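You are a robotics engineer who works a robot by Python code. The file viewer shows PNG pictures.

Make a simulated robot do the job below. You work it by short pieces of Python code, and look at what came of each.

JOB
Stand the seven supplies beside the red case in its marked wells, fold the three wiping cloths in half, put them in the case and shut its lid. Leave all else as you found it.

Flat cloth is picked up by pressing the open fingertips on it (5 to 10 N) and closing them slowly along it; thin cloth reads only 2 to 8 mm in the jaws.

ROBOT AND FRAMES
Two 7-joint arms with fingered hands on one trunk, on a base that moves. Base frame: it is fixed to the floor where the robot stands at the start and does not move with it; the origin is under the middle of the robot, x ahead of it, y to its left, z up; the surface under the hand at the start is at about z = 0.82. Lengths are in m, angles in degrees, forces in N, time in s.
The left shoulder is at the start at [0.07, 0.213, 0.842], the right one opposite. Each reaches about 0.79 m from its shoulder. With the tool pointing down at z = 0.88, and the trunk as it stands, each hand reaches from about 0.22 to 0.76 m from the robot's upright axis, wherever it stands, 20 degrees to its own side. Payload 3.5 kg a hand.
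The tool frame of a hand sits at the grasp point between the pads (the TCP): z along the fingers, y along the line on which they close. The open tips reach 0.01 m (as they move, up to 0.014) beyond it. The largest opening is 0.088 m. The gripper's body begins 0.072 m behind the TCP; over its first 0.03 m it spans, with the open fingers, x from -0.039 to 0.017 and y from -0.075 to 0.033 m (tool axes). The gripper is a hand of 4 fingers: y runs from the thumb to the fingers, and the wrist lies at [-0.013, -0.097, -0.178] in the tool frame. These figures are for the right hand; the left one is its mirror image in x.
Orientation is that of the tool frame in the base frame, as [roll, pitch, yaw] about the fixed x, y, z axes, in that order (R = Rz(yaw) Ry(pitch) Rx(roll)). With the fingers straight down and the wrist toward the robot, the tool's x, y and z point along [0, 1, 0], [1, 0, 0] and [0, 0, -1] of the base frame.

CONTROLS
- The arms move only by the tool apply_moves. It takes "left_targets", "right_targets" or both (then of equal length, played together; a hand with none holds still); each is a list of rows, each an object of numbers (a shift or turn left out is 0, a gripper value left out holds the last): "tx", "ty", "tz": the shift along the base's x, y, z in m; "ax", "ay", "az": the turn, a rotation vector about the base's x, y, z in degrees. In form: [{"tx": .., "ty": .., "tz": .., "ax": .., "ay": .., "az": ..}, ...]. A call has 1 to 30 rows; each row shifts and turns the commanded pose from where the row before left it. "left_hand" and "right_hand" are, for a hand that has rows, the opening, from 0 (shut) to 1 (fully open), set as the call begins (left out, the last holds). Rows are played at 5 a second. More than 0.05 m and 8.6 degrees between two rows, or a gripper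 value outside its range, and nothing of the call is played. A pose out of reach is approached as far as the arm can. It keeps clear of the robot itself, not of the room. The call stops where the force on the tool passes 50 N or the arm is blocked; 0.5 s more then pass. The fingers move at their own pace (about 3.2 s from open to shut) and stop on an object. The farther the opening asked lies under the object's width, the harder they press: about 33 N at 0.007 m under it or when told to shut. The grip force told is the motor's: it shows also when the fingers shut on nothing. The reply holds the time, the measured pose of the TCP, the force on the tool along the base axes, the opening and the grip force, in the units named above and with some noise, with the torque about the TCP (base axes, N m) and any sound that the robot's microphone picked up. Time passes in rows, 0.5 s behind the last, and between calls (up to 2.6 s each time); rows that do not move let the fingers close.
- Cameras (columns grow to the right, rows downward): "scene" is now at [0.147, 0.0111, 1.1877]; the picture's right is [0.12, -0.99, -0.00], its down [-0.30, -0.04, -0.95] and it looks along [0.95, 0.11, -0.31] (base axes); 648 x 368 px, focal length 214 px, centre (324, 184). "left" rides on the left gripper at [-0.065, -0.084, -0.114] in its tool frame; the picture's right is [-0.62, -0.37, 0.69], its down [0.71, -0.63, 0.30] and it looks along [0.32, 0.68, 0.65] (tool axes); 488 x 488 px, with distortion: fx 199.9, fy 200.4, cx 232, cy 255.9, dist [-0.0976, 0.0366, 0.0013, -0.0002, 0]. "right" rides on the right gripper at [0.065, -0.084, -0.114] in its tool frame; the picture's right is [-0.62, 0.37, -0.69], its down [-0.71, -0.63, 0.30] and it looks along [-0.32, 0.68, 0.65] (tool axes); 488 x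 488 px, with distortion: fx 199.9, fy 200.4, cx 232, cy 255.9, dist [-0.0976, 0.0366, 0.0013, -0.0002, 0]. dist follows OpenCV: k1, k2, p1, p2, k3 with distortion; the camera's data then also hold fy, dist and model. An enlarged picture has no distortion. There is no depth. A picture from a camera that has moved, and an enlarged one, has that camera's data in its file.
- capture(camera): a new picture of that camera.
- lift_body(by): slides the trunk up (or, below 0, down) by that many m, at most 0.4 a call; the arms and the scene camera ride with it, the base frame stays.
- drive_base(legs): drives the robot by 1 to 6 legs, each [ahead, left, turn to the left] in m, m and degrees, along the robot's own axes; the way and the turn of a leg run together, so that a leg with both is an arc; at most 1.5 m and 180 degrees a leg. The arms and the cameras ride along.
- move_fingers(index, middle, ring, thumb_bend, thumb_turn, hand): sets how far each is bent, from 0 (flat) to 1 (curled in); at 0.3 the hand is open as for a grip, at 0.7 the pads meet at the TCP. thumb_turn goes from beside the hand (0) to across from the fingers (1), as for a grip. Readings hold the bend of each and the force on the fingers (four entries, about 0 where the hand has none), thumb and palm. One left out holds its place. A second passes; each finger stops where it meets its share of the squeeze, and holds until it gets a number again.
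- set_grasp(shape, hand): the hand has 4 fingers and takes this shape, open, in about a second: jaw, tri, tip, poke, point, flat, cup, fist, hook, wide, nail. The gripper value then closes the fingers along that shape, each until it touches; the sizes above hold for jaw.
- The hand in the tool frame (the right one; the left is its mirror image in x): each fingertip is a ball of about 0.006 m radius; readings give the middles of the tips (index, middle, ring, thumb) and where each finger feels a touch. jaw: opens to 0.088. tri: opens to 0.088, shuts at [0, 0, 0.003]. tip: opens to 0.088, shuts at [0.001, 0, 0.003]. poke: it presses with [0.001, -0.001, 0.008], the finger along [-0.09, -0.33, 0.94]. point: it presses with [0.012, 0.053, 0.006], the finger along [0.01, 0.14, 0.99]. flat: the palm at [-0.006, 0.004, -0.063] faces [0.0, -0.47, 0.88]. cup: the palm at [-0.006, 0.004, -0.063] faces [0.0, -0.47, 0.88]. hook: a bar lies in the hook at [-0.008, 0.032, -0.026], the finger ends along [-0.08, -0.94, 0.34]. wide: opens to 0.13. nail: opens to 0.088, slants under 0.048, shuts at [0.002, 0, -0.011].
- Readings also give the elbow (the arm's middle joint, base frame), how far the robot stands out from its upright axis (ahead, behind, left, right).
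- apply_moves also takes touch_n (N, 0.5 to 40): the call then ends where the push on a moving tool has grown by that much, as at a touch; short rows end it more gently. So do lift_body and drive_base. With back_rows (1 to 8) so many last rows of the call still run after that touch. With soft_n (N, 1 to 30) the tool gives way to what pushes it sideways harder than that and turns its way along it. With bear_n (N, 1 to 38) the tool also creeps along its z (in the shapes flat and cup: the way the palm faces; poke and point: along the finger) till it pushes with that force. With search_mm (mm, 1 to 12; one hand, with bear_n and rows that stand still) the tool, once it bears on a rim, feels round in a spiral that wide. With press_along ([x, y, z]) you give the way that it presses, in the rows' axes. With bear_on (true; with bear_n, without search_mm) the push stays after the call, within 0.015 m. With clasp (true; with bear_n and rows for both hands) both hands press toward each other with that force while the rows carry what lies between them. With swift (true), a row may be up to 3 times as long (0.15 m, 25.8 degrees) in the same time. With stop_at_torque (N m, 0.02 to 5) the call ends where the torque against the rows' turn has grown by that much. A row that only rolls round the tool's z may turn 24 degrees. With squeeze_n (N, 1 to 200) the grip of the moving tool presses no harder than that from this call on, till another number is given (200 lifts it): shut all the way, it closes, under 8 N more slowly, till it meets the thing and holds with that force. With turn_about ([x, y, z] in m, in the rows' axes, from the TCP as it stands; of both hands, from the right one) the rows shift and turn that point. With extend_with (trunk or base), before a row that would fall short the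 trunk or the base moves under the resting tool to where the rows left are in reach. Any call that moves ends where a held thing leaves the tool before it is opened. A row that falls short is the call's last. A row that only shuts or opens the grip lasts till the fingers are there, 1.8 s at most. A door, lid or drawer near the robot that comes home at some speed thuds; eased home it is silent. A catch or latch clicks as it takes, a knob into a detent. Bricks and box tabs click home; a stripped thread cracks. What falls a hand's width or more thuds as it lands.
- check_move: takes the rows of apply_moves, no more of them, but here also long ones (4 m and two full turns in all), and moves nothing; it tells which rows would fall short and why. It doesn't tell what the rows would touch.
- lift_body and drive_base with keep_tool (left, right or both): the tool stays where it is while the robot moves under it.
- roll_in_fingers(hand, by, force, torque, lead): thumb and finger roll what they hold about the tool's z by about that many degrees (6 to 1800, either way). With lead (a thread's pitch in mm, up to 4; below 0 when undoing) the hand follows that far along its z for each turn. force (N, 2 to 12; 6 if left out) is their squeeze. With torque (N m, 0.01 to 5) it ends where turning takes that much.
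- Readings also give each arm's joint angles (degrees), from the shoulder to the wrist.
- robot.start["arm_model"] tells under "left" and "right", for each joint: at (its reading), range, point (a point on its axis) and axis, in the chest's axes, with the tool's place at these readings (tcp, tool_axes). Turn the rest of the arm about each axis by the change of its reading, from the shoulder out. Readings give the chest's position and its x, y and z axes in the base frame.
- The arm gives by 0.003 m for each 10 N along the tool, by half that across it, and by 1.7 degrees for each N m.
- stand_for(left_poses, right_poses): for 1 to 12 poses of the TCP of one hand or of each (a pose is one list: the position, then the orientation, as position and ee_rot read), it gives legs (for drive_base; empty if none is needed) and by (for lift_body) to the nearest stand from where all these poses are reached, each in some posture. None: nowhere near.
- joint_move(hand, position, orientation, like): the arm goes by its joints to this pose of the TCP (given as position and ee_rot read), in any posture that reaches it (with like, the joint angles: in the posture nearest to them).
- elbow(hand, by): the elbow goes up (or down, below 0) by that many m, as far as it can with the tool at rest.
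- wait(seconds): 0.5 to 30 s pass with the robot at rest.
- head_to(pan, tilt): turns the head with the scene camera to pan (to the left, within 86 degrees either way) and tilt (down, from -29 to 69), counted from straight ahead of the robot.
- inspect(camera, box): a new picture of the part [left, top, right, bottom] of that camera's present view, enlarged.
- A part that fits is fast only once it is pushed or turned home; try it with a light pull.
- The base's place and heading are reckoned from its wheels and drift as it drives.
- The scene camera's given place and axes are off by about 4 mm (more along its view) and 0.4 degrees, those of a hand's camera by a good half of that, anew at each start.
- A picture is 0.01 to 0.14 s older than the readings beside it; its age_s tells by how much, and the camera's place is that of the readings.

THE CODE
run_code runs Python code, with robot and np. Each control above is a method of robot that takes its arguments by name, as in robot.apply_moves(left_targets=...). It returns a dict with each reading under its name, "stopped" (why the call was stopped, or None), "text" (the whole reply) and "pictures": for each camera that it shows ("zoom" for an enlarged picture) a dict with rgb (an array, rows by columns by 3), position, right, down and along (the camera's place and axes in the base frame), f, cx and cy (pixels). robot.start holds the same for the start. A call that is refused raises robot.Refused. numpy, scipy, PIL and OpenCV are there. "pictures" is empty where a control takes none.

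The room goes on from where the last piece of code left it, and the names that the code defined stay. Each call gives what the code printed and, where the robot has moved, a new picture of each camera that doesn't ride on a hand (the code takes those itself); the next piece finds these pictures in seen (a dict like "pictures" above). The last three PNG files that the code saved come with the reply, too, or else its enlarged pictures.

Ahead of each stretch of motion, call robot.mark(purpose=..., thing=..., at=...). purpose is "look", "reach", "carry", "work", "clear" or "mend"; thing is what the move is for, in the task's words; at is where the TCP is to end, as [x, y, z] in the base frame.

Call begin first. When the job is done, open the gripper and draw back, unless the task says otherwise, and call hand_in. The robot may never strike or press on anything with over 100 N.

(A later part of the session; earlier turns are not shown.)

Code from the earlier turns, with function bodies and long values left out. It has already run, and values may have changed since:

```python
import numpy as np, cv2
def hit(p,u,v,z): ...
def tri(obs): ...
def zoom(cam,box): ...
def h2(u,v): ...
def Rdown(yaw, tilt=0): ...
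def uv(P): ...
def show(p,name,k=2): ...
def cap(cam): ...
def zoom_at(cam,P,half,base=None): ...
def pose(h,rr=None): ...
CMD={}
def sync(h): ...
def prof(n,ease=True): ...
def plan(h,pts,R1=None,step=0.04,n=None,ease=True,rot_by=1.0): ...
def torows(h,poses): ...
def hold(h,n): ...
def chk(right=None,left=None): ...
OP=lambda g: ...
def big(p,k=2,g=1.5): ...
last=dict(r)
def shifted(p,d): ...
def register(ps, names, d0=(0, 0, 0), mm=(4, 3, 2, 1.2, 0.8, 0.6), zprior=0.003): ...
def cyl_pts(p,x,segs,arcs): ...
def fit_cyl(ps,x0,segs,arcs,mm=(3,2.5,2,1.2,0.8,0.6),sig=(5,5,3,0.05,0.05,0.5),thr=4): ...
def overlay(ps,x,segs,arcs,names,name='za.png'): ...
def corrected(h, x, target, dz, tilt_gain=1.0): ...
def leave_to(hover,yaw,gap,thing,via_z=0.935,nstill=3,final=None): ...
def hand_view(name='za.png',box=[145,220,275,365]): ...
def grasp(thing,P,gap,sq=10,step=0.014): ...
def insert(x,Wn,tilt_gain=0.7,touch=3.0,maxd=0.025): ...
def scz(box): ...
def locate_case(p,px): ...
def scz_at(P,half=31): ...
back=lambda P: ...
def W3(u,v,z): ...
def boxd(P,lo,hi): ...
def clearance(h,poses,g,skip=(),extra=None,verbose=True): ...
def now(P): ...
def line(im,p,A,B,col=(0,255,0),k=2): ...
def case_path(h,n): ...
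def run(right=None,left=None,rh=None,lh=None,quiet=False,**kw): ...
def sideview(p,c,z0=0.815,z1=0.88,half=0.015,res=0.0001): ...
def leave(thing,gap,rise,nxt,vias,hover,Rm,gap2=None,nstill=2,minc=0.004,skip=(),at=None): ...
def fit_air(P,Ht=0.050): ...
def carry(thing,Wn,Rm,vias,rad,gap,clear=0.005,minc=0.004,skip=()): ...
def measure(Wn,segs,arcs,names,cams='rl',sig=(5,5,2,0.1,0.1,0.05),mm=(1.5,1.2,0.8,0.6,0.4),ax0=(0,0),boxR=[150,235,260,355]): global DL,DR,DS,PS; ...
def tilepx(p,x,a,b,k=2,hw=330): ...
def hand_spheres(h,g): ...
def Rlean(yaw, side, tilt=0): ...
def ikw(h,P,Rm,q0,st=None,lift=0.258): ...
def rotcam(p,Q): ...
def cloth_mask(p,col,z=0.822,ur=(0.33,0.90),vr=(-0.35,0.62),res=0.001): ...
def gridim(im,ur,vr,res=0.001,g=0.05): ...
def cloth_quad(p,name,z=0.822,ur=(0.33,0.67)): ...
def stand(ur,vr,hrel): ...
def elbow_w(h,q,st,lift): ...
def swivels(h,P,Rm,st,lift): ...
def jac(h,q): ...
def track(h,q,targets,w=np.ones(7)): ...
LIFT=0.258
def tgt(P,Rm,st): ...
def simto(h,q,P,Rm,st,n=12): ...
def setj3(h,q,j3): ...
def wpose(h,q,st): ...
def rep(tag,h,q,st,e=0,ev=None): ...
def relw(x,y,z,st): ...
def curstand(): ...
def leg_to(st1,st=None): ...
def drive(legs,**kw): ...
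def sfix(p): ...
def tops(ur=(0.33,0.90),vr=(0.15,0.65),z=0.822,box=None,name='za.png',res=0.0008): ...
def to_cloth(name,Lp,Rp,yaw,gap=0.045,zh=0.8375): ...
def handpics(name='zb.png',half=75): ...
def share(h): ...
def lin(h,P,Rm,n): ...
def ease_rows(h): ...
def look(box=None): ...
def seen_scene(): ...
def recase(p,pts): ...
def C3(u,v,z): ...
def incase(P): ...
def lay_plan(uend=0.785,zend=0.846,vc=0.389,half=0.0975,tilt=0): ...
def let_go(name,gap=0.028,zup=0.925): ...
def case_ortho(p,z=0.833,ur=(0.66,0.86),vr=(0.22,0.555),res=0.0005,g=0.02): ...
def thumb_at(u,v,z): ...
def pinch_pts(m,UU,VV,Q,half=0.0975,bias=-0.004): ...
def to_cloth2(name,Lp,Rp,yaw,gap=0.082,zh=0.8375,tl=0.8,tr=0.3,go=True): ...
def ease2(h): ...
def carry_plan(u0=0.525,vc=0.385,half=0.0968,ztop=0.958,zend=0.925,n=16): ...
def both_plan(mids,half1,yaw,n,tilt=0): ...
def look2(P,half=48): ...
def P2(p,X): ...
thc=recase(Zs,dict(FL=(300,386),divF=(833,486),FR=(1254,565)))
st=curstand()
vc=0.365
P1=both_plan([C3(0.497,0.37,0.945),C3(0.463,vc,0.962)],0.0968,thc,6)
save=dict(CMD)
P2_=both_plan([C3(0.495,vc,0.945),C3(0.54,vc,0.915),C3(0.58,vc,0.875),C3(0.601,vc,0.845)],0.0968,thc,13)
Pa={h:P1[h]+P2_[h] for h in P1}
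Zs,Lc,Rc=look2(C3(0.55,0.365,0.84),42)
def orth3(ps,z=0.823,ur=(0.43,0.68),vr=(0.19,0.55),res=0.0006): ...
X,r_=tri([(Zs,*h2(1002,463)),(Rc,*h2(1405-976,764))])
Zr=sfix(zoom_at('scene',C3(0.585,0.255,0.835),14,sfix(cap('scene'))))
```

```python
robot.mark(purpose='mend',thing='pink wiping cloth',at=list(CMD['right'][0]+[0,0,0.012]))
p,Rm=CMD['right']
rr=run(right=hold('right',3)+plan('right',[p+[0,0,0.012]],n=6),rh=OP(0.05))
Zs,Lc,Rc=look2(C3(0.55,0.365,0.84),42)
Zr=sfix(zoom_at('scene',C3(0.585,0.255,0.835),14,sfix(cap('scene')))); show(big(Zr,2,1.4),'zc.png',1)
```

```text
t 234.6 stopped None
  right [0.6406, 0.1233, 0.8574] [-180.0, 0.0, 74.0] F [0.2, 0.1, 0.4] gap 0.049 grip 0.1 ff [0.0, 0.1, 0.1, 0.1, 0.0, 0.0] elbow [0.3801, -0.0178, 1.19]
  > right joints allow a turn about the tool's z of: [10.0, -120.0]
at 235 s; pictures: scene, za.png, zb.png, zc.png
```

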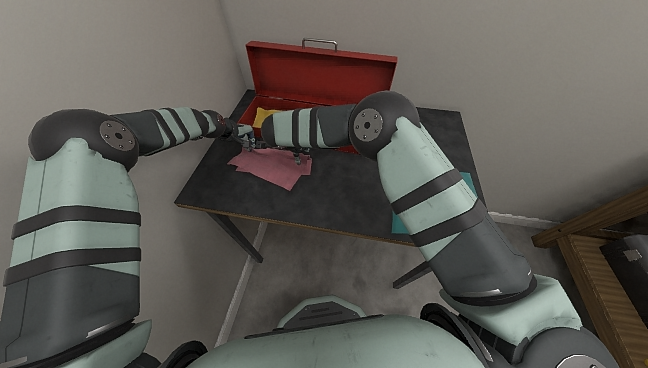

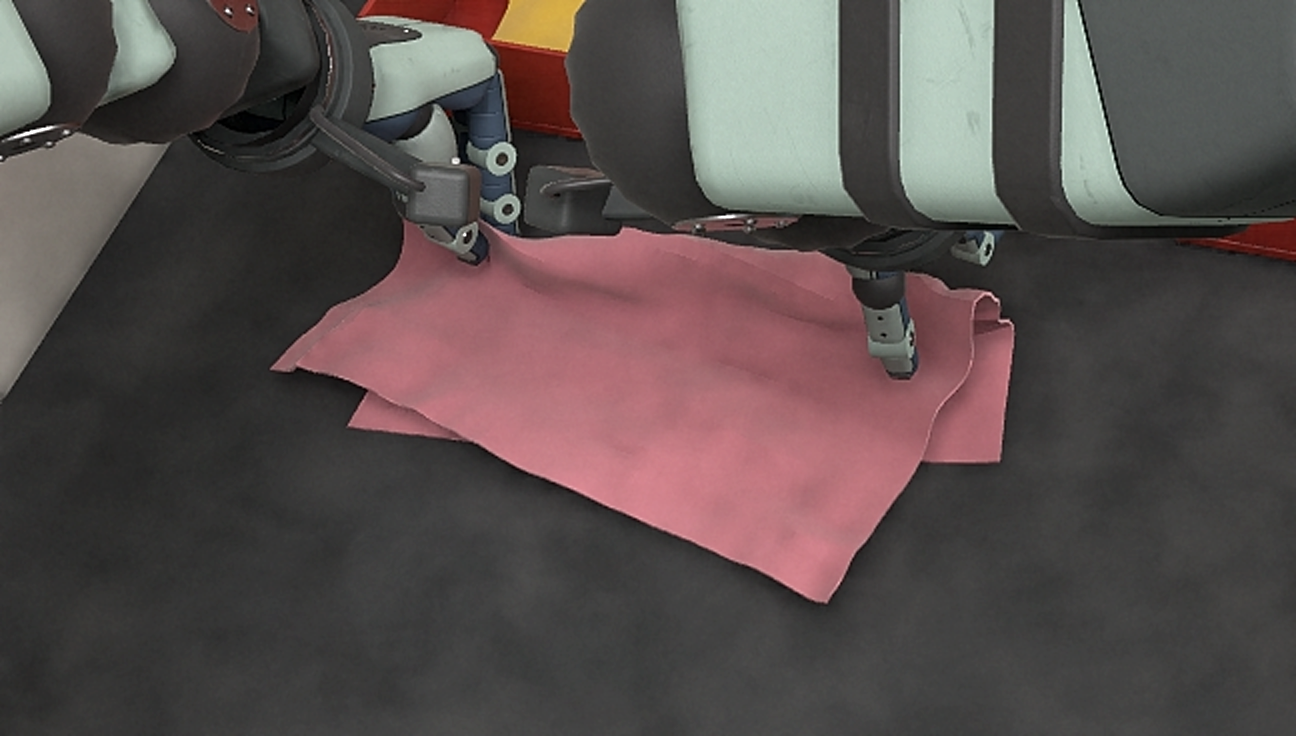

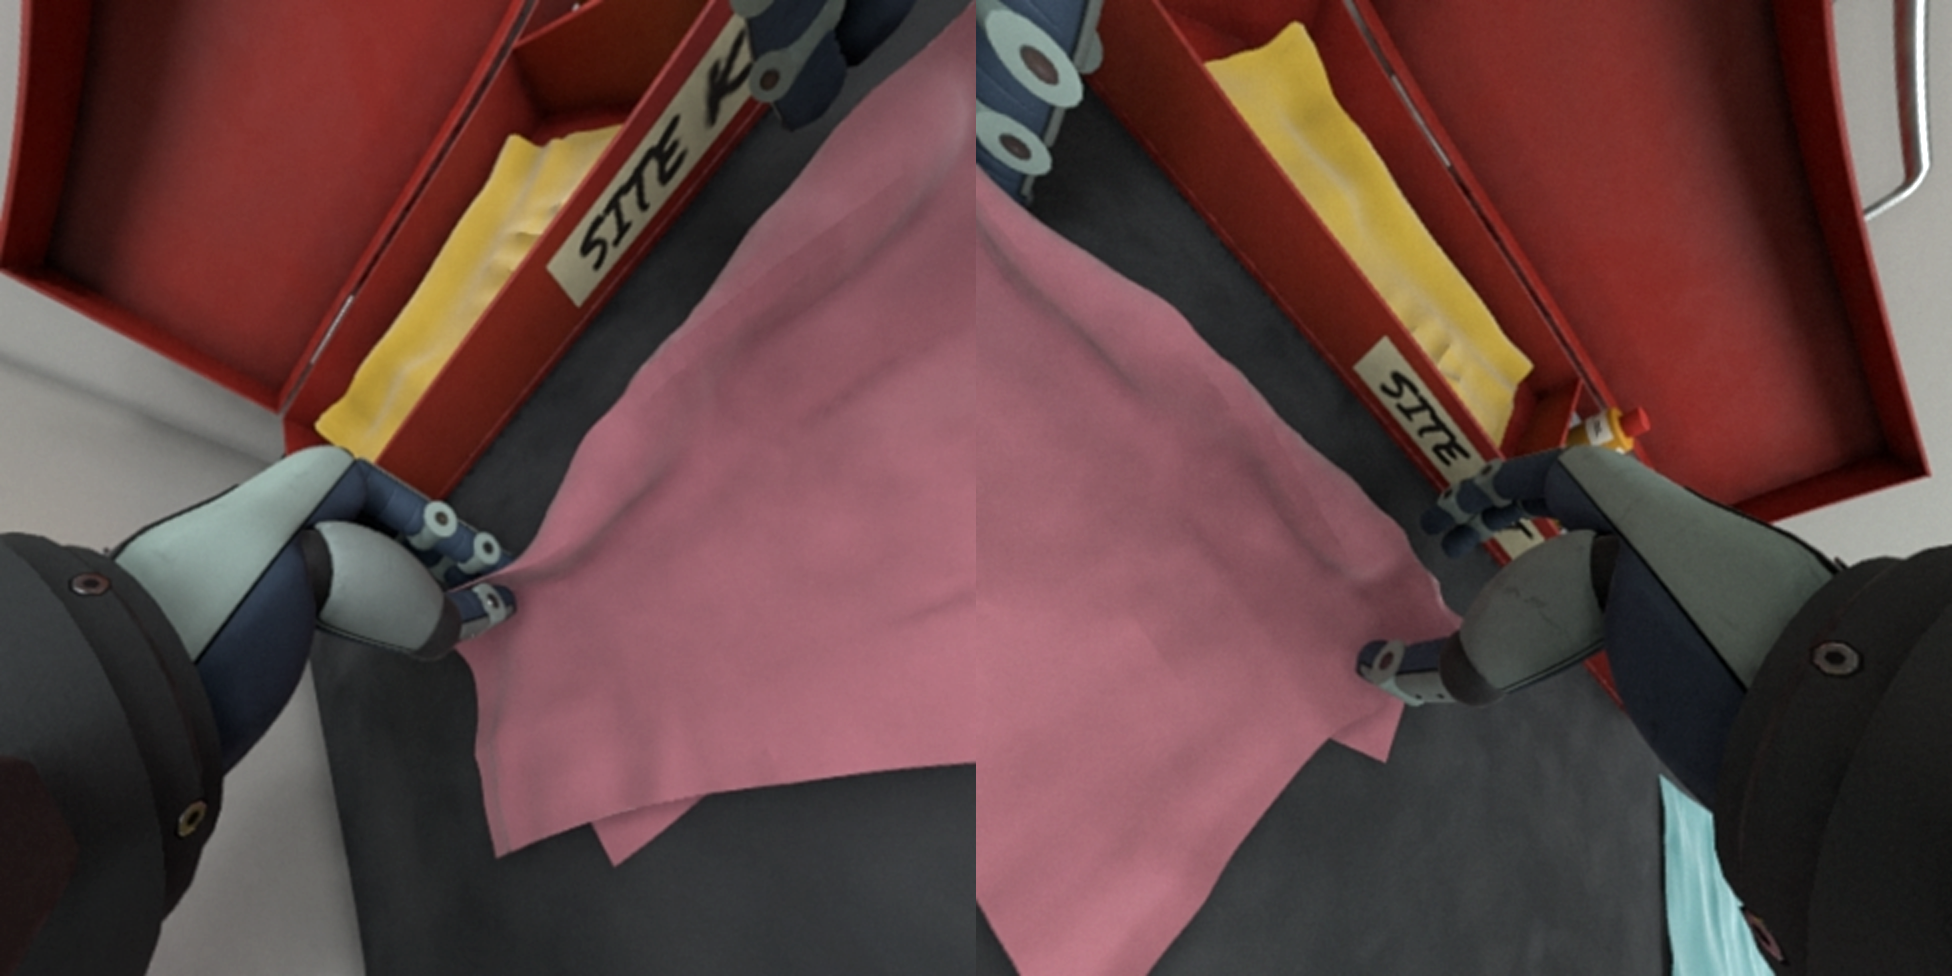

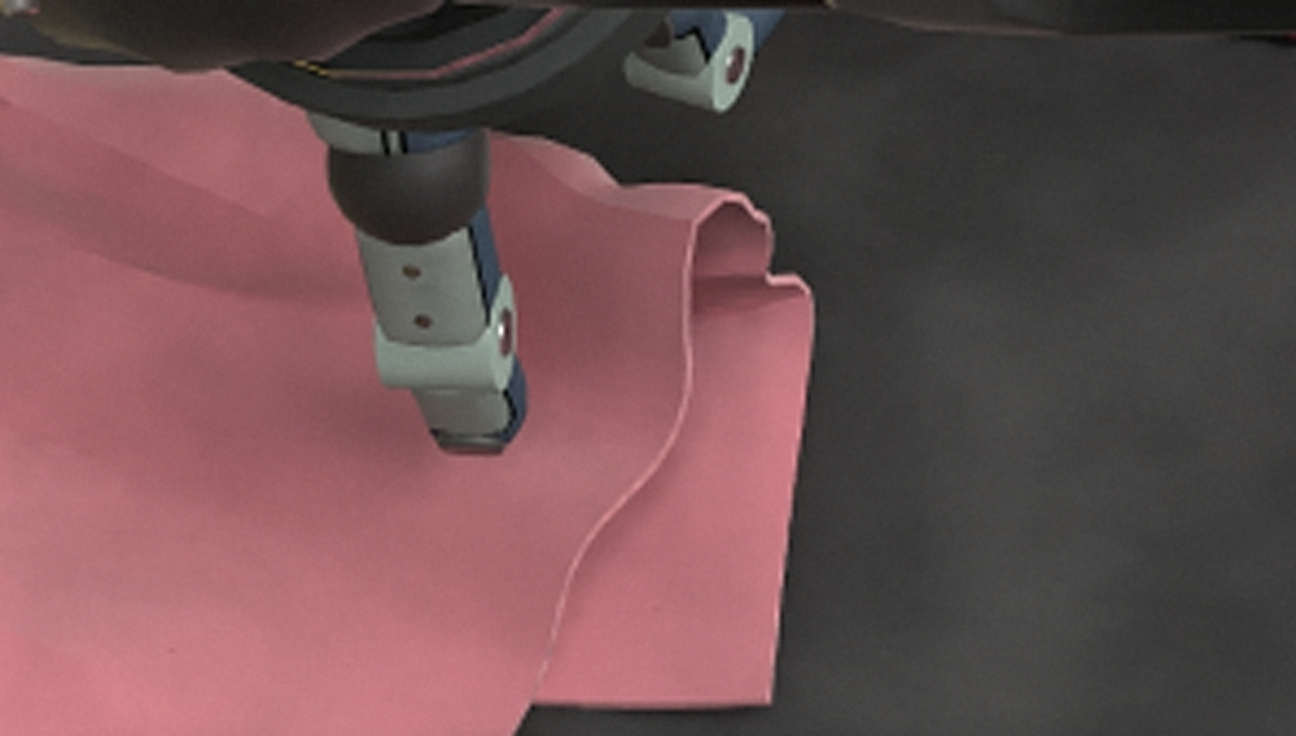

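```python
show(orth3([Zs,Lc,Rc]),'za.png',1)
T0=np.array([0.486,0.281]); F0=np.array([0.561,0.240])
d=F0-T0; print(np.linalg.norm(d),np.degrees(np.arctan2(d[1],d[0])))
for yw in (-15,-22,-29):
    Rm=Rdown(-12.6+thc+yw,0.3); m_=(T0+F0)/2
    seq=[(C3(m_[0]+0.02,m_[1],0.872),Rm),(C3(*m_,0.84),Rm),(C3(*m_,0.83),Rm)]
    print(yw,robot.check_move(right_targets=torows('right',seq))['text'][:330])
    q,e,ev=simto('right',np.array(last['right_joint angles']),seq[-1][0],Rm,curstand()); rep('','right',q,curstand(),e,ev)
```

```text
0.08547514258543248 -28.663957110281537
-15 every row is in reach
right fingertips at the last pose, as now bent (base frame): [[0.595, 0.128, 0.826], [0.587, 0.115, 0.827], [0.548, 0.123, 0.877], [0.537, 0.154, 0.828]]
         right [111. -22.  48.  72.  72.  -4.  37.] tcp [0.521 0.257 0.83 ] elbow [0.354 0.096 1.176] err 0.0 max v 0.096
-22 every row is in reach
right fingertips at the last pose, as now bent (base frame): [[0.594, 0.125, 0.826], [0.584, 0.113, 0.827], [0.546, 0.125, 0.877], [0.539, 0.157, 0.828]]
         right [108. -22.  49.  65.  77.  -7.  39.] tcp [0.531 0.248 0.832] elbow [0.355 0.099 1.164] err 13.6 max v 0.099
-29 right hand would fall short: row 1, 2, 3 (row 1: the arm would meet the robot's body; short by 0.022 m and 11.0 degrees; the last pose is in reach with the trunk moved by 0.05 m; with extend_with the robot looks for a place from which the rows are in reach)
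right fingertips at the last pose, as now bent (base frame): [[0.592, 0.
         right [104. -22.  50.  56.  83.  -7.  38.] tcp [0.544 0.235 0.833] elbow [0.359 0.101 1.147] err 31.1 max v 0.101
at 235 s; pictures: scene, za.png
```

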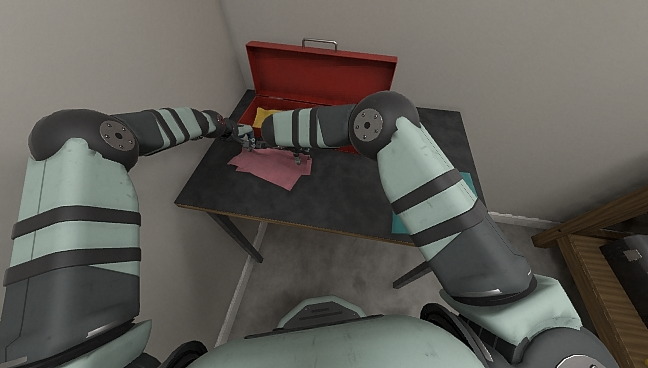

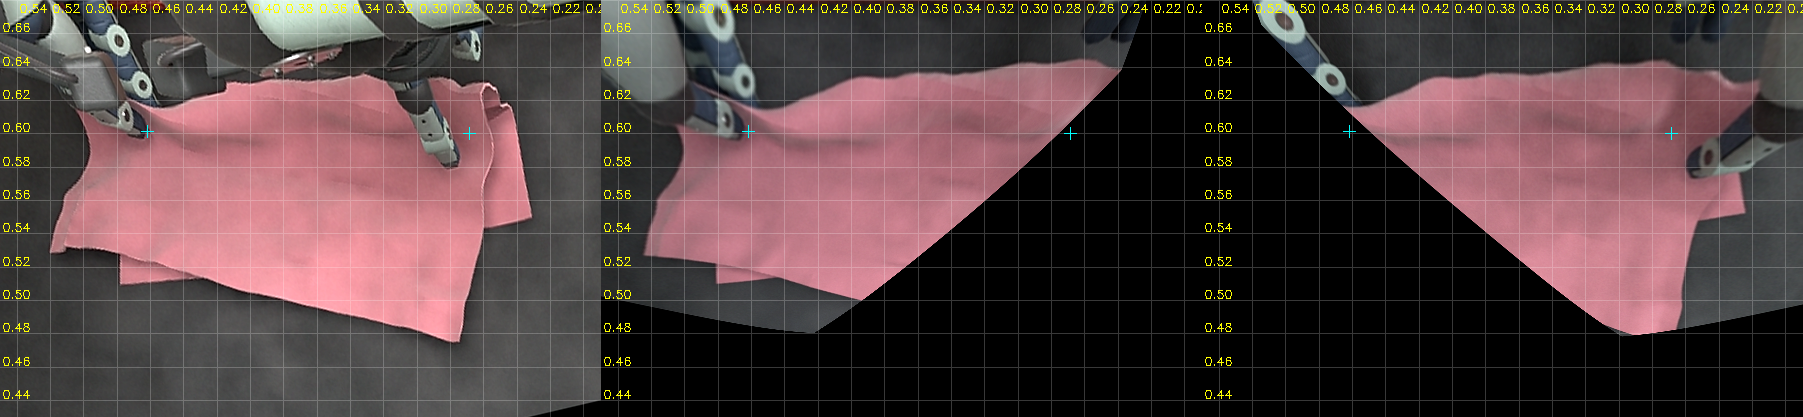

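```python
Rp_=Rdown(-12.6+thc-3,-6); tipI=np.array(last['right_fingertips'][0]); print(tipI)
def idx_at(u,v,z): return C3(u,v,z)-Rp_@tipI
goal=idx_at(0.561,0.2405,0.834)
P=plan('right',[C3(0.592,0.245,0.870),C3(0.555,0.234,0.866),goal+[0,0,0.012],goal],Rp_,n=9,rot_by=0.8)
clearance('right',P,0.049,skip=('table',)); t=robot.check_move(right_targets=torows('right',P))['text']; print(t)
assert 'every row is in reach' in t
robot.mark(purpose='mend',thing='pink wiping cloth',at=list(goal))
rr=run(right=P)
Zr=sfix(zoom_at('scene',C3(0.55,0.255,0.83),18,sfix(cap('scene')))); show(big(Zr,2,1.4),'za.png',1)
b=zoom('right',[130,190,330,390]); show(big(b,2,1.4),'zb.png',1)
```

```text
[0.008  0.0314 0.0043]
right clearance mm (row): {'front': (22, 0), 'div': (25, 1)}
every row is in reach
right fingertips at the last pose, as now bent (base frame): [[0.594, 0.108, 0.834], [0.59, 0.093, 0.835], [0.555, 0.09, 0.889], [0.533, 0.121, 0.843]]
t 236.7 stopped None
  right [0.5628, 0.1094, 0.8416] [-174.1, -0.1, 71.0] F [0.1, -0.1, 0.0] gap 0.049 grip 0.0 ff [0.0, 0.0, 0.0, 0.0, 0.0, 0.1] elbow [0.381, -0.0429, 1.214]
  > right joints allow a turn about the tool's z of: [30.0, -170.0]
at 237 s; pictures: scene, za.png, zb.png
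```

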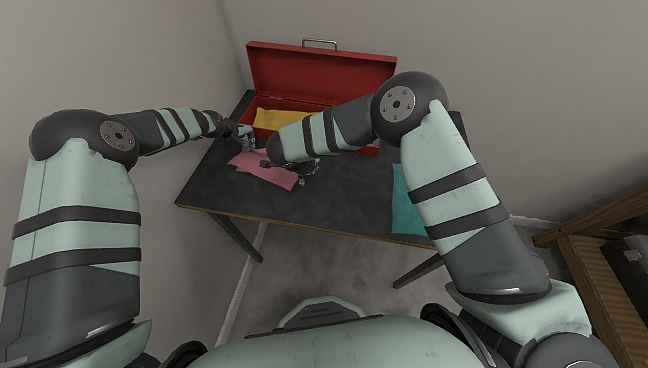

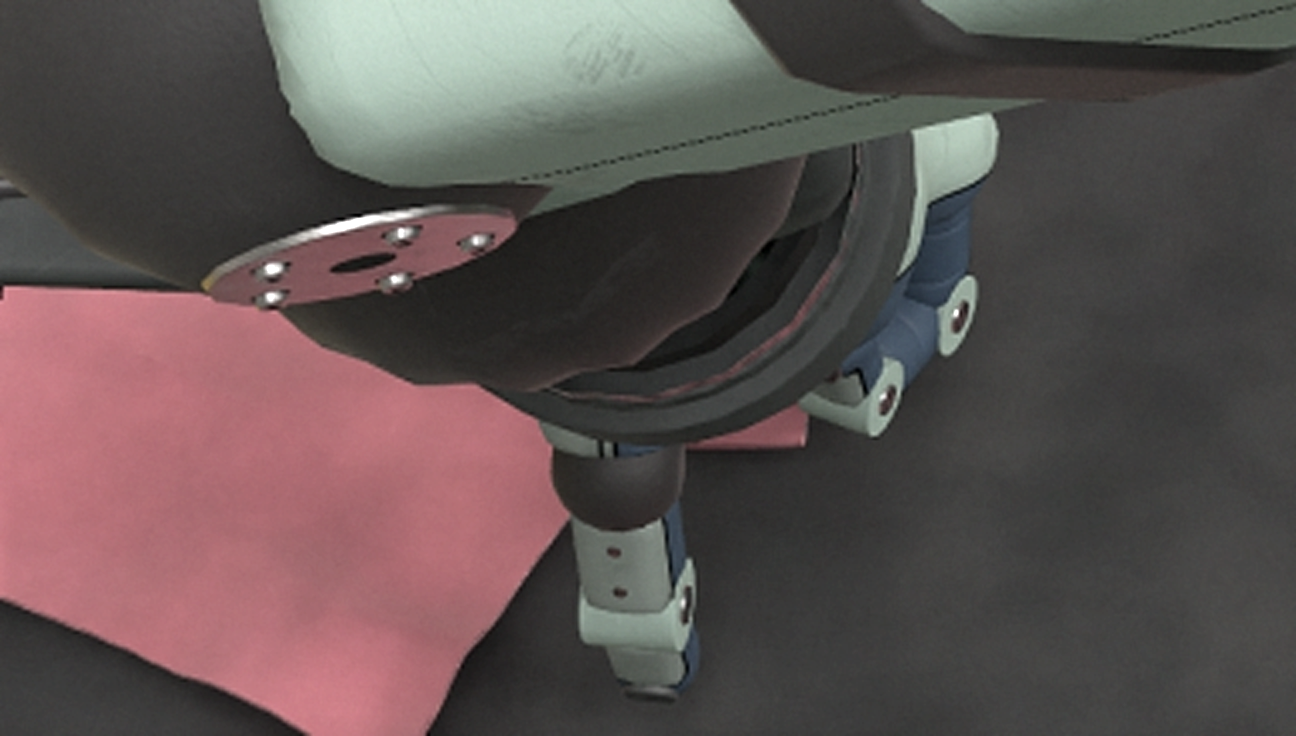

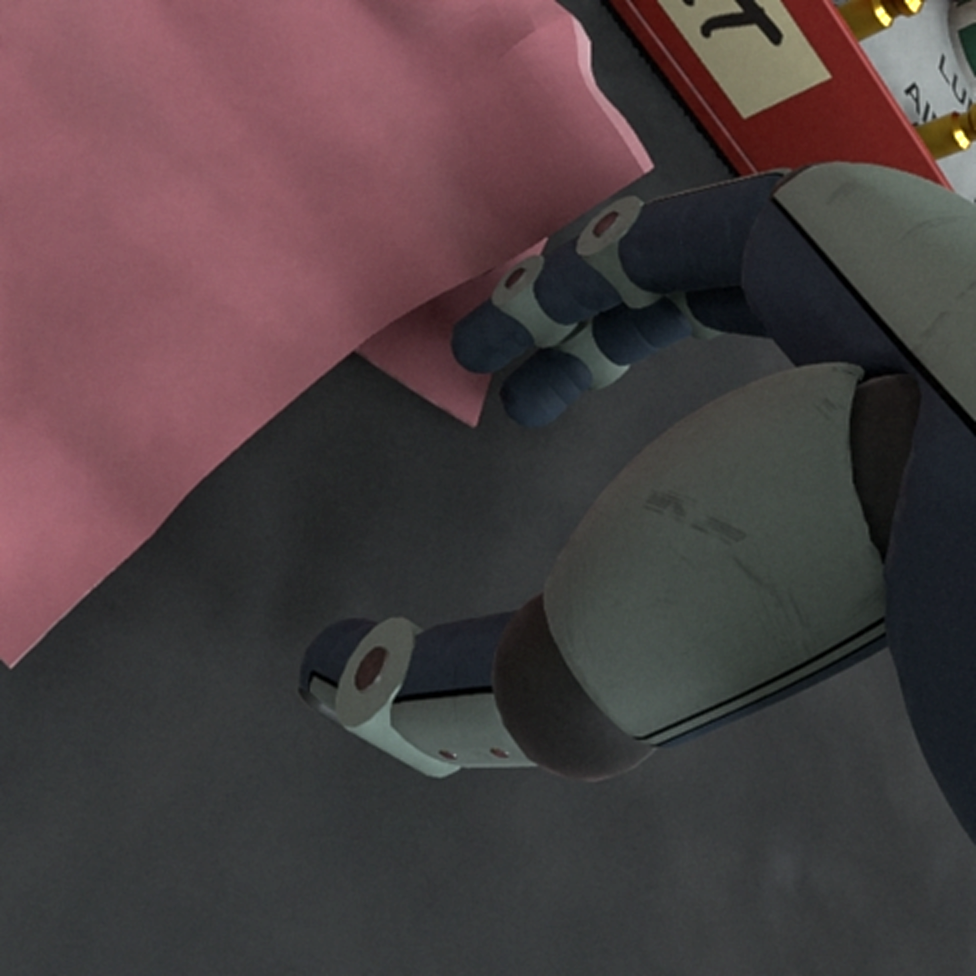

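```python
piv=np.array([0.615,0.465]); r0=np.array([0.561,0.2405])-piv
def arc(a):
    c,s_=np.cos(a),np.sin(a); return piv+np.array([[c,-s_],[s_,c]])@r0
aa=-0.052/np.linalg.norm(r0)
rows=hold('right',4)+[(idx_at(*arc(aa*s_),0.834),Rp_) for s_ in prof(8,True)]
print(arc(aa)); chk(right=rows)
robot.mark(purpose='mend',thing='pink wiping cloth',at=list(rows[-1][0]-[0,0,0.005]))
rr=run(right=rows,bear_n=4)
Zs,Lc,Rc=look2(C3(0.54,0.365,0.84),42)
show(orth3([Zs,Lc,Rc]),'zc.png',1)
```

```text
[0.5122 0.2582]
every row is in reach
right fingertips at the last pose, as now bent (base frame): [[0.552, 0.138, 0.834], [0.548, 0.124, 0.835], [0.513, 0.121, 0.889], [0.491, 0.151, 0.843]]
t 239.6 stopped None
  right [0.5209, 0.14, 0.8355] [-174.3, -0.1, 70.9] F [1.3, -0.5, 2.0] gap 0.049 grip 0.0 ff [0.0, 0.1, 0.0, 0.0, 0.0, 0.0] elbow [0.371, -0.0171, 1.2121]
  > right joints allow a turn about the tool's z of: [10.0, -200.0]
at 240 s; pictures: scene, za.png, zb.png, zc.png
```

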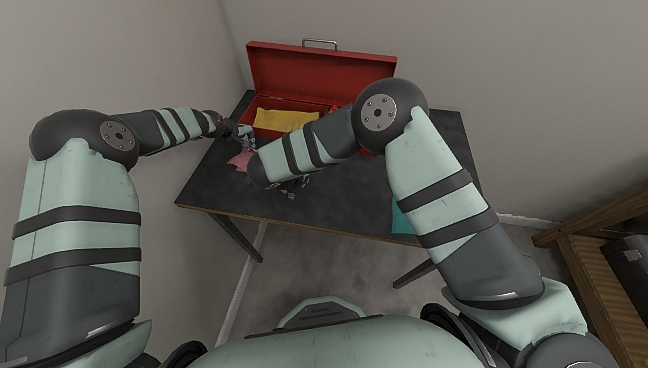

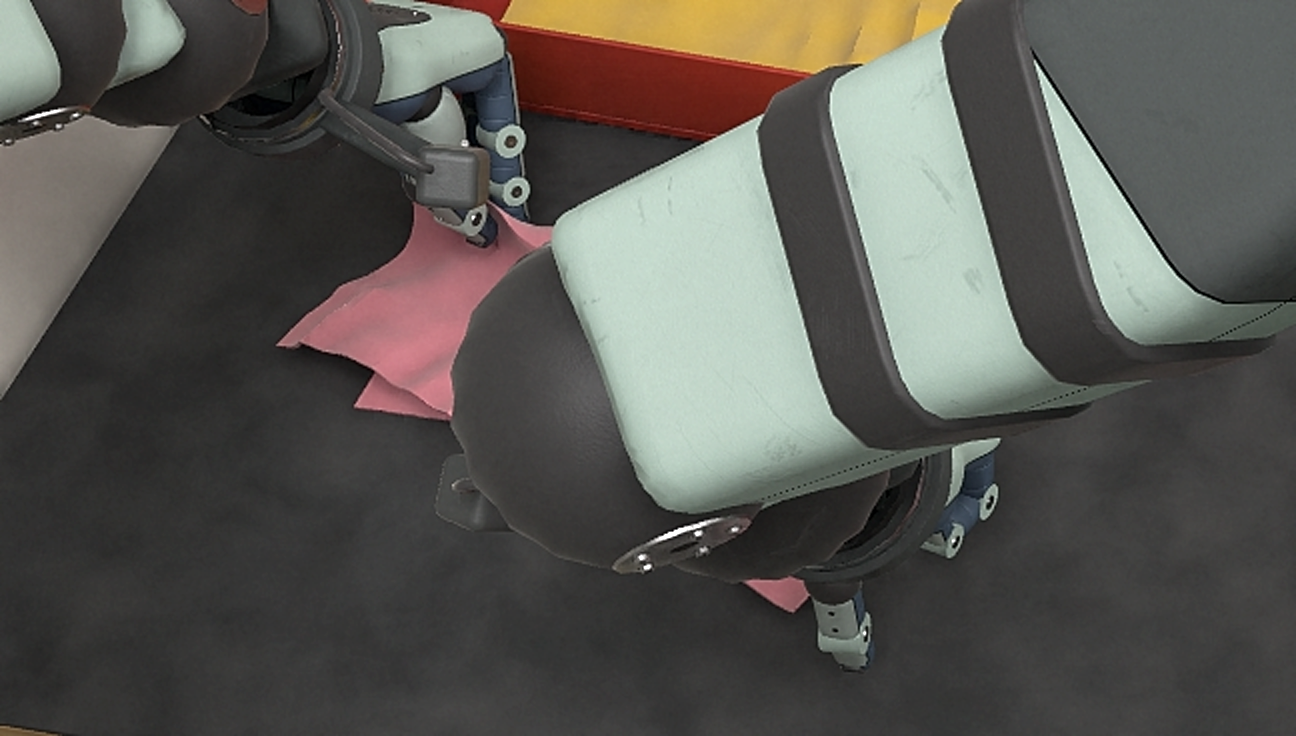

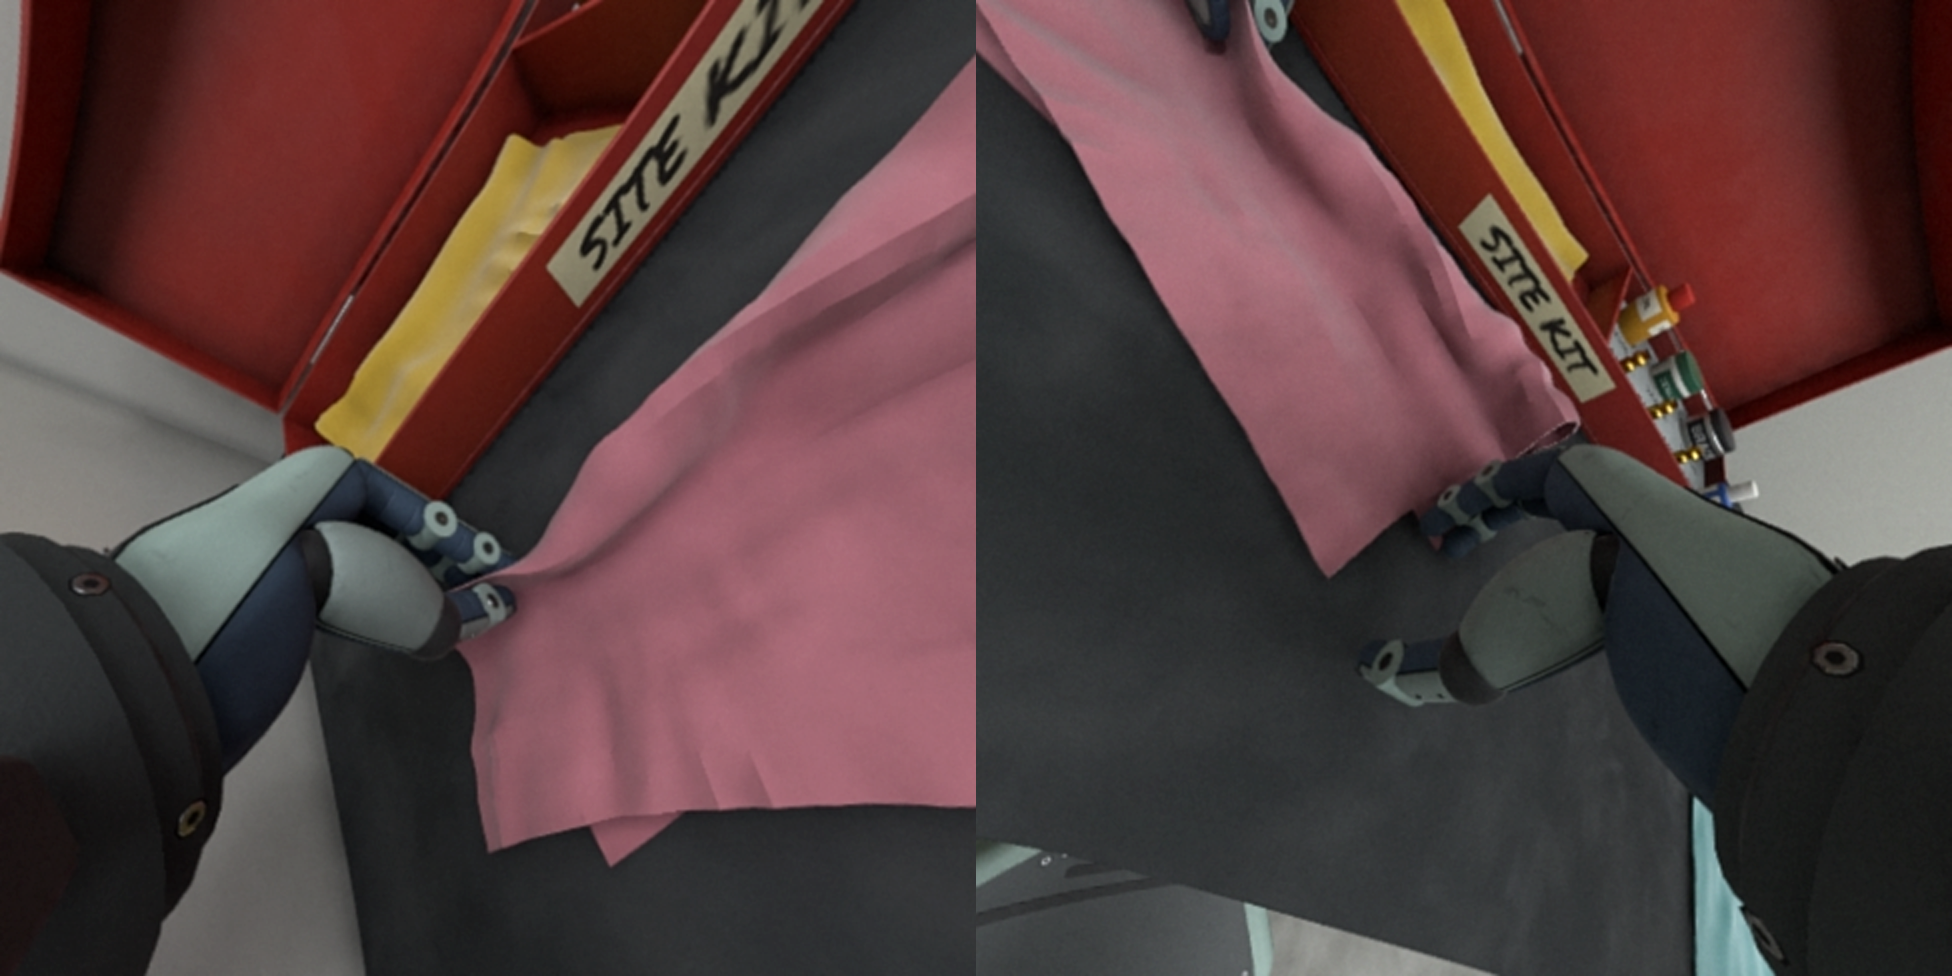

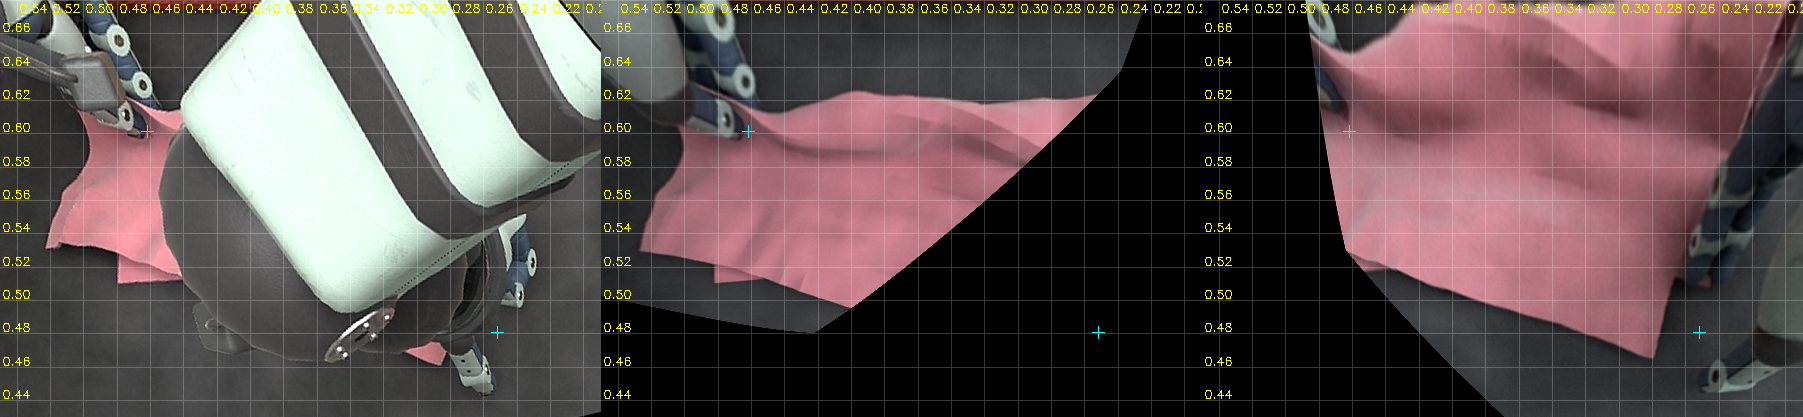

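```python
print('TR',incase(hit(Rc,*h2(1329-976,578),0.823)),incase(hit(Zs,*h2(794,612),0.823)),'LR',incase(hit(Rc,*h2(1437-976,550),0.823)),'cross',incase(hit(Rc,*h2(1413-976,510),0.823)))
for z in (0.85,0.86,0.87): print(z,incase(hit(Rc,*h2(1578-976,423),z)))
tipT=np.array(last['right_fingertips'][3]); print(tipT)
for tl,yw in ((12,0),(12,8),(8,8)):
    Rt=Rdown(-12.6+thc+yw,tl)
    seq=[(C3(0.471,0.291,0.85)-Rt@tipT,Rt),(C3(0.471,0.291,0.828)-Rt@tipT,Rt),(C3(0.499,0.270,0.828)-Rt@tipT,Rt)]
    print(tl,yw,robot.check_move(right_targets=torows('right',seq))['text'][:260])
    q,e,ev=simto('right',np.array(last['right_joint angles']),seq[1][0],Rt,curstand()); rep('','right',q,curstand(),e,ev)
```

```text
TR [0.4654 0.279  0.823 ] [0.4612 0.2853 0.823 ] LR [0.508  0.2454 0.823 ] cross [0.5141 0.2657 0.823 ]
0.85 [0.6345 0.2146 0.85  ]
0.86 [0.6139 0.2244 0.86  ]
0.87 [0.5934 0.2341 0.87  ]
[-0.0005 -0.0318  0.0022]
12 0 every row is in reach
right fingertips at the last pose, as now bent (base frame): [[0.604, 0.144, 0.839], [0.601, 0.13, 0.839], [0.552, 0.13, 0.88], [0.543, 0.154, 0.827]]
         right [110. -22.  52.  78.  76.  14.  35.] tcp [0.519 0.275 0.841] elbow [0.352 0.099 1.173] err 22.8 max v 0.099
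12 8 every row is in reach
right fingertips at the last pose, as now bent (base frame): [[0.604, 0.153, 0.839], [0.603, 0.139, 0.839], [0.555, 0.131, 0.88], [0.543, 0.154, 0.827]]
         right [114. -22.  49.  85.  67.  16.  33.] tcp [0.511 0.287 0.84 ] elbow [0.348 0.097 1.19 ] err 12.0 max v 0.097
8 8 every row is in reach
right fingertips at the last pose, as now bent (base frame): [[0.605, 0.153, 0.835], [0.604, 0.139, 0.835], [0.559, 0.131, 0.879], [0.543, 0.154, 0.827]]
         right [115. -22.  48.  84.  63.  11.  31.] tcp [0.507 0.29  0.836] elbow [0.346 0.096 1.196] err 6.6 max v 0.096
at 240 s; pictures: scene
```

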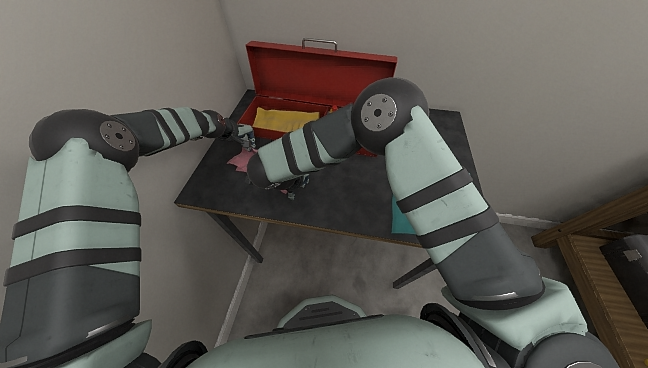

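```python
Rt=Rdown(-12.6+thc+8,12); sync('right'); p,_=CMD['right']
def th_at(u,v,z): return C3(u,v,z)-Rt@tipT
goal=th_at(0.472,0.291,0.835)
P=plan('right',[p+[0,0,0.012],(p+goal)/2+[0,0,0.02],goal+[0,0,0.008],goal],Rt,n=7,rot_by=0.85)
t=robot.check_move(right_targets=torows('right',P))['text']; print(t[:200])
assert 'every row is in reach' in t
robot.mark(purpose='mend',thing='pink wiping cloth',at=list(goal))
rr=run(right=P)
Lc=cap('left'); Rc=cap('right'); im=big(Rc,2,1.4).copy()
tw=pose('right')[0]+pose('right')[1]@np.array(last['right_fingertips'][3]); print(incase(tw))
cv2.drawMarker(im,P2(Rc,np.r_[tw[:2],0.823]),(0,255,0),cv2.MARKER_CROSS,14,1)
show(np.hstack([big(Lc,2,1.4),im]),'zb.png',1)
```

```text
every row is in reach
right fingertips at the last pose, as now bent (base frame): [[0.584, 0.18, 0.846], [0.583, 0.166, 0.846], [0.535, 0.159, 0.888], [0.523, 0.182, 0.834]]
t 241.7 stopped None
  right [0.5536, 0.1768, 0.8427] [168.3, -0.1, 82.0] F [0.2, -0.2, 0.3] gap 0.0491 grip 0.0 ff [0.0, 0.0, 0.0, 0.0, 0.1, 0.0] elbow [0.363, 0.015, 1.1872]
  > right joints allow a turn about the tool's z of: [0.0, -180.0]
[0.4714 0.2909 0.8341]
at 242 s; pictures: scene, zb.png
```

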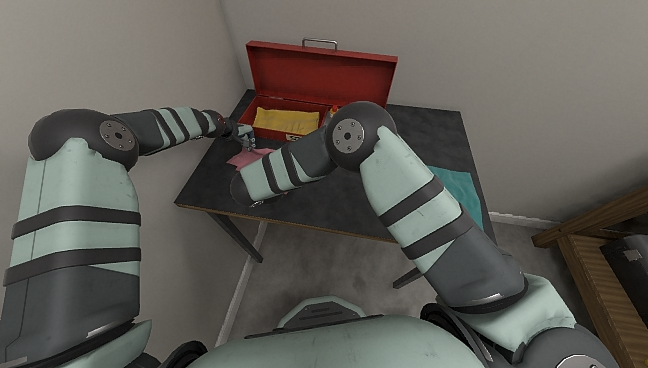

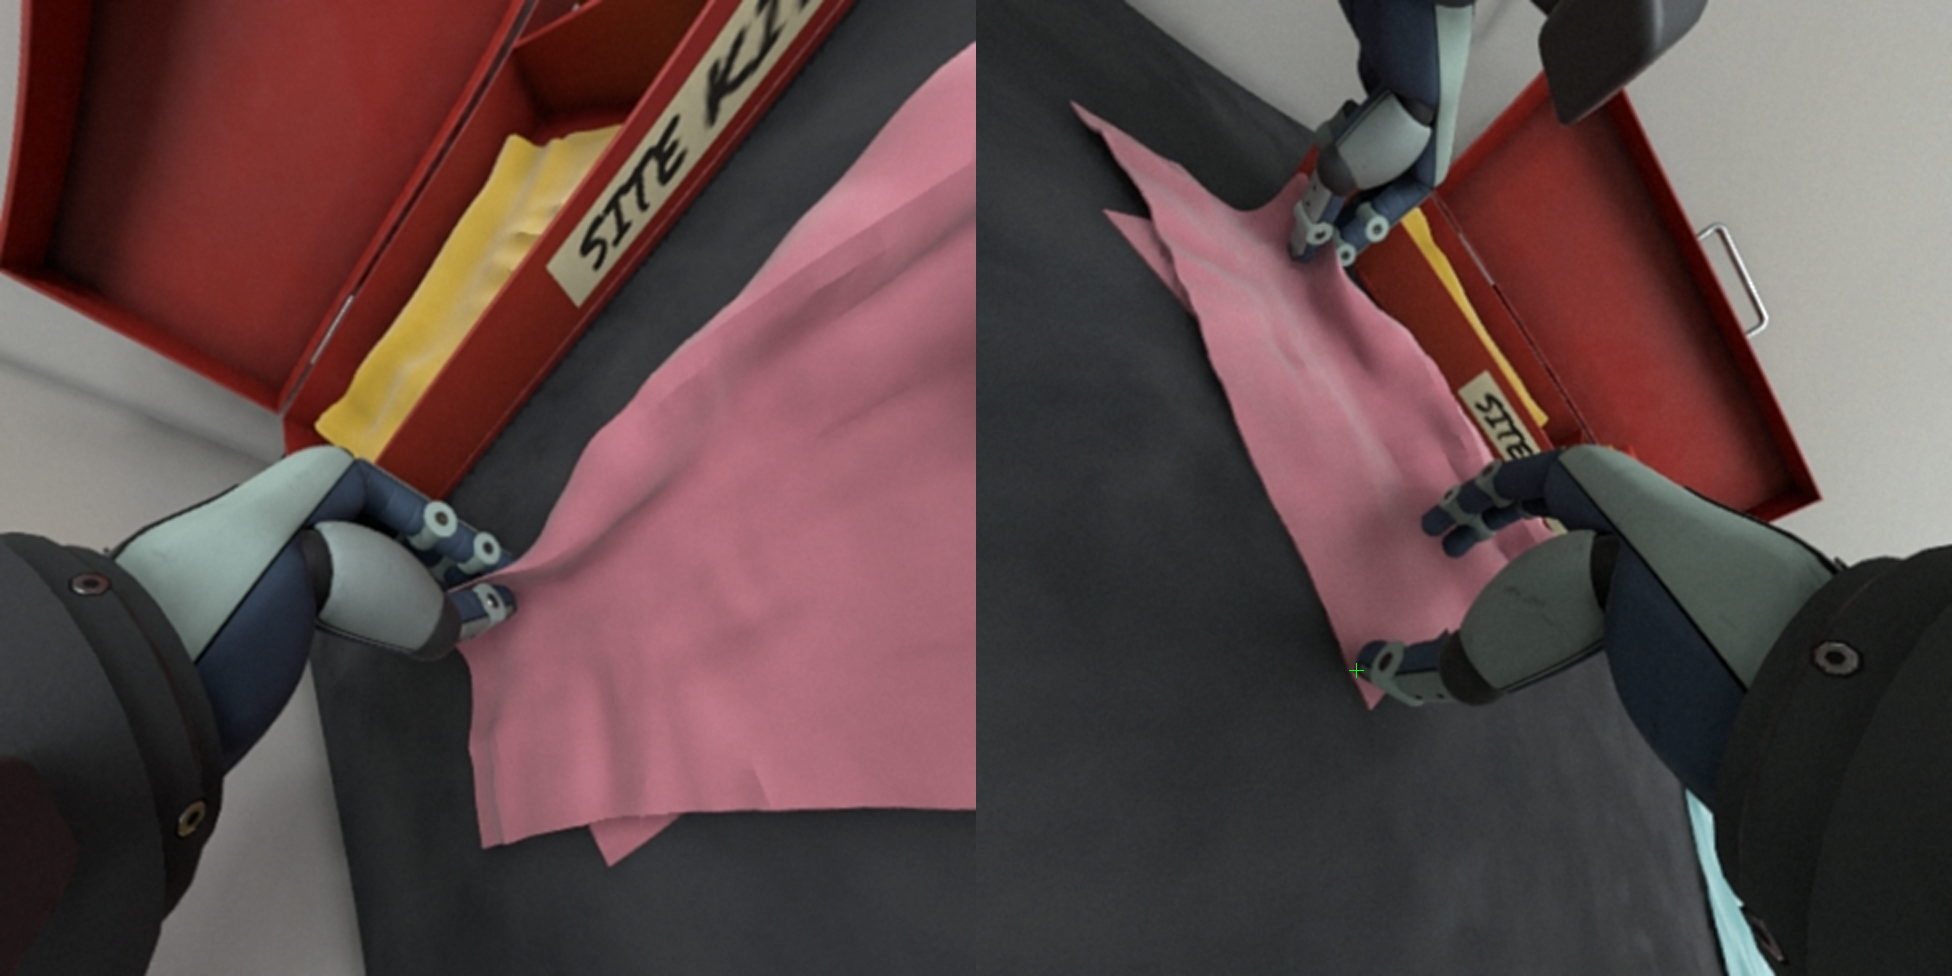

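```python
r0=np.array([0.4755,0.290])-piv; aa=0.039/np.linalg.norm(r0)
rows=[(th_at(0.4755,0.290,0.835),Rt)]*4+[(th_at(*arc(aa*s_),0.835),Rt) for s_ in prof(7,True)]
print(arc(aa))
robot.mark(purpose='mend',thing='pink wiping cloth',at=list(rows[-1][0]-[0,0,0.005]))
rr=run(right=rows,bear_n=4)
Zs,Lc,Rc=look2(C3(0.54,0.365,0.84),42)
show(orth3([Zs,Lc,Rc]),'zc.png',1)
```

```text
[0.508  0.2685]
t 244.4 stopped None
  right [0.5824, 0.1448, 0.8393] [168.3, 0.0, 82.1] F [0.0, -0.4, 0.8] gap 0.049 grip 0.0 ff [0.1, 0.1, 0.0, 0.0, 0.0, 0.1] elbow [0.377, -0.0111, 1.19]
  > right joints allow a turn about the tool's z of: [10.0, -170.0]
at 244 s; pictures: scene, za.png, zb.png, zc.png
```

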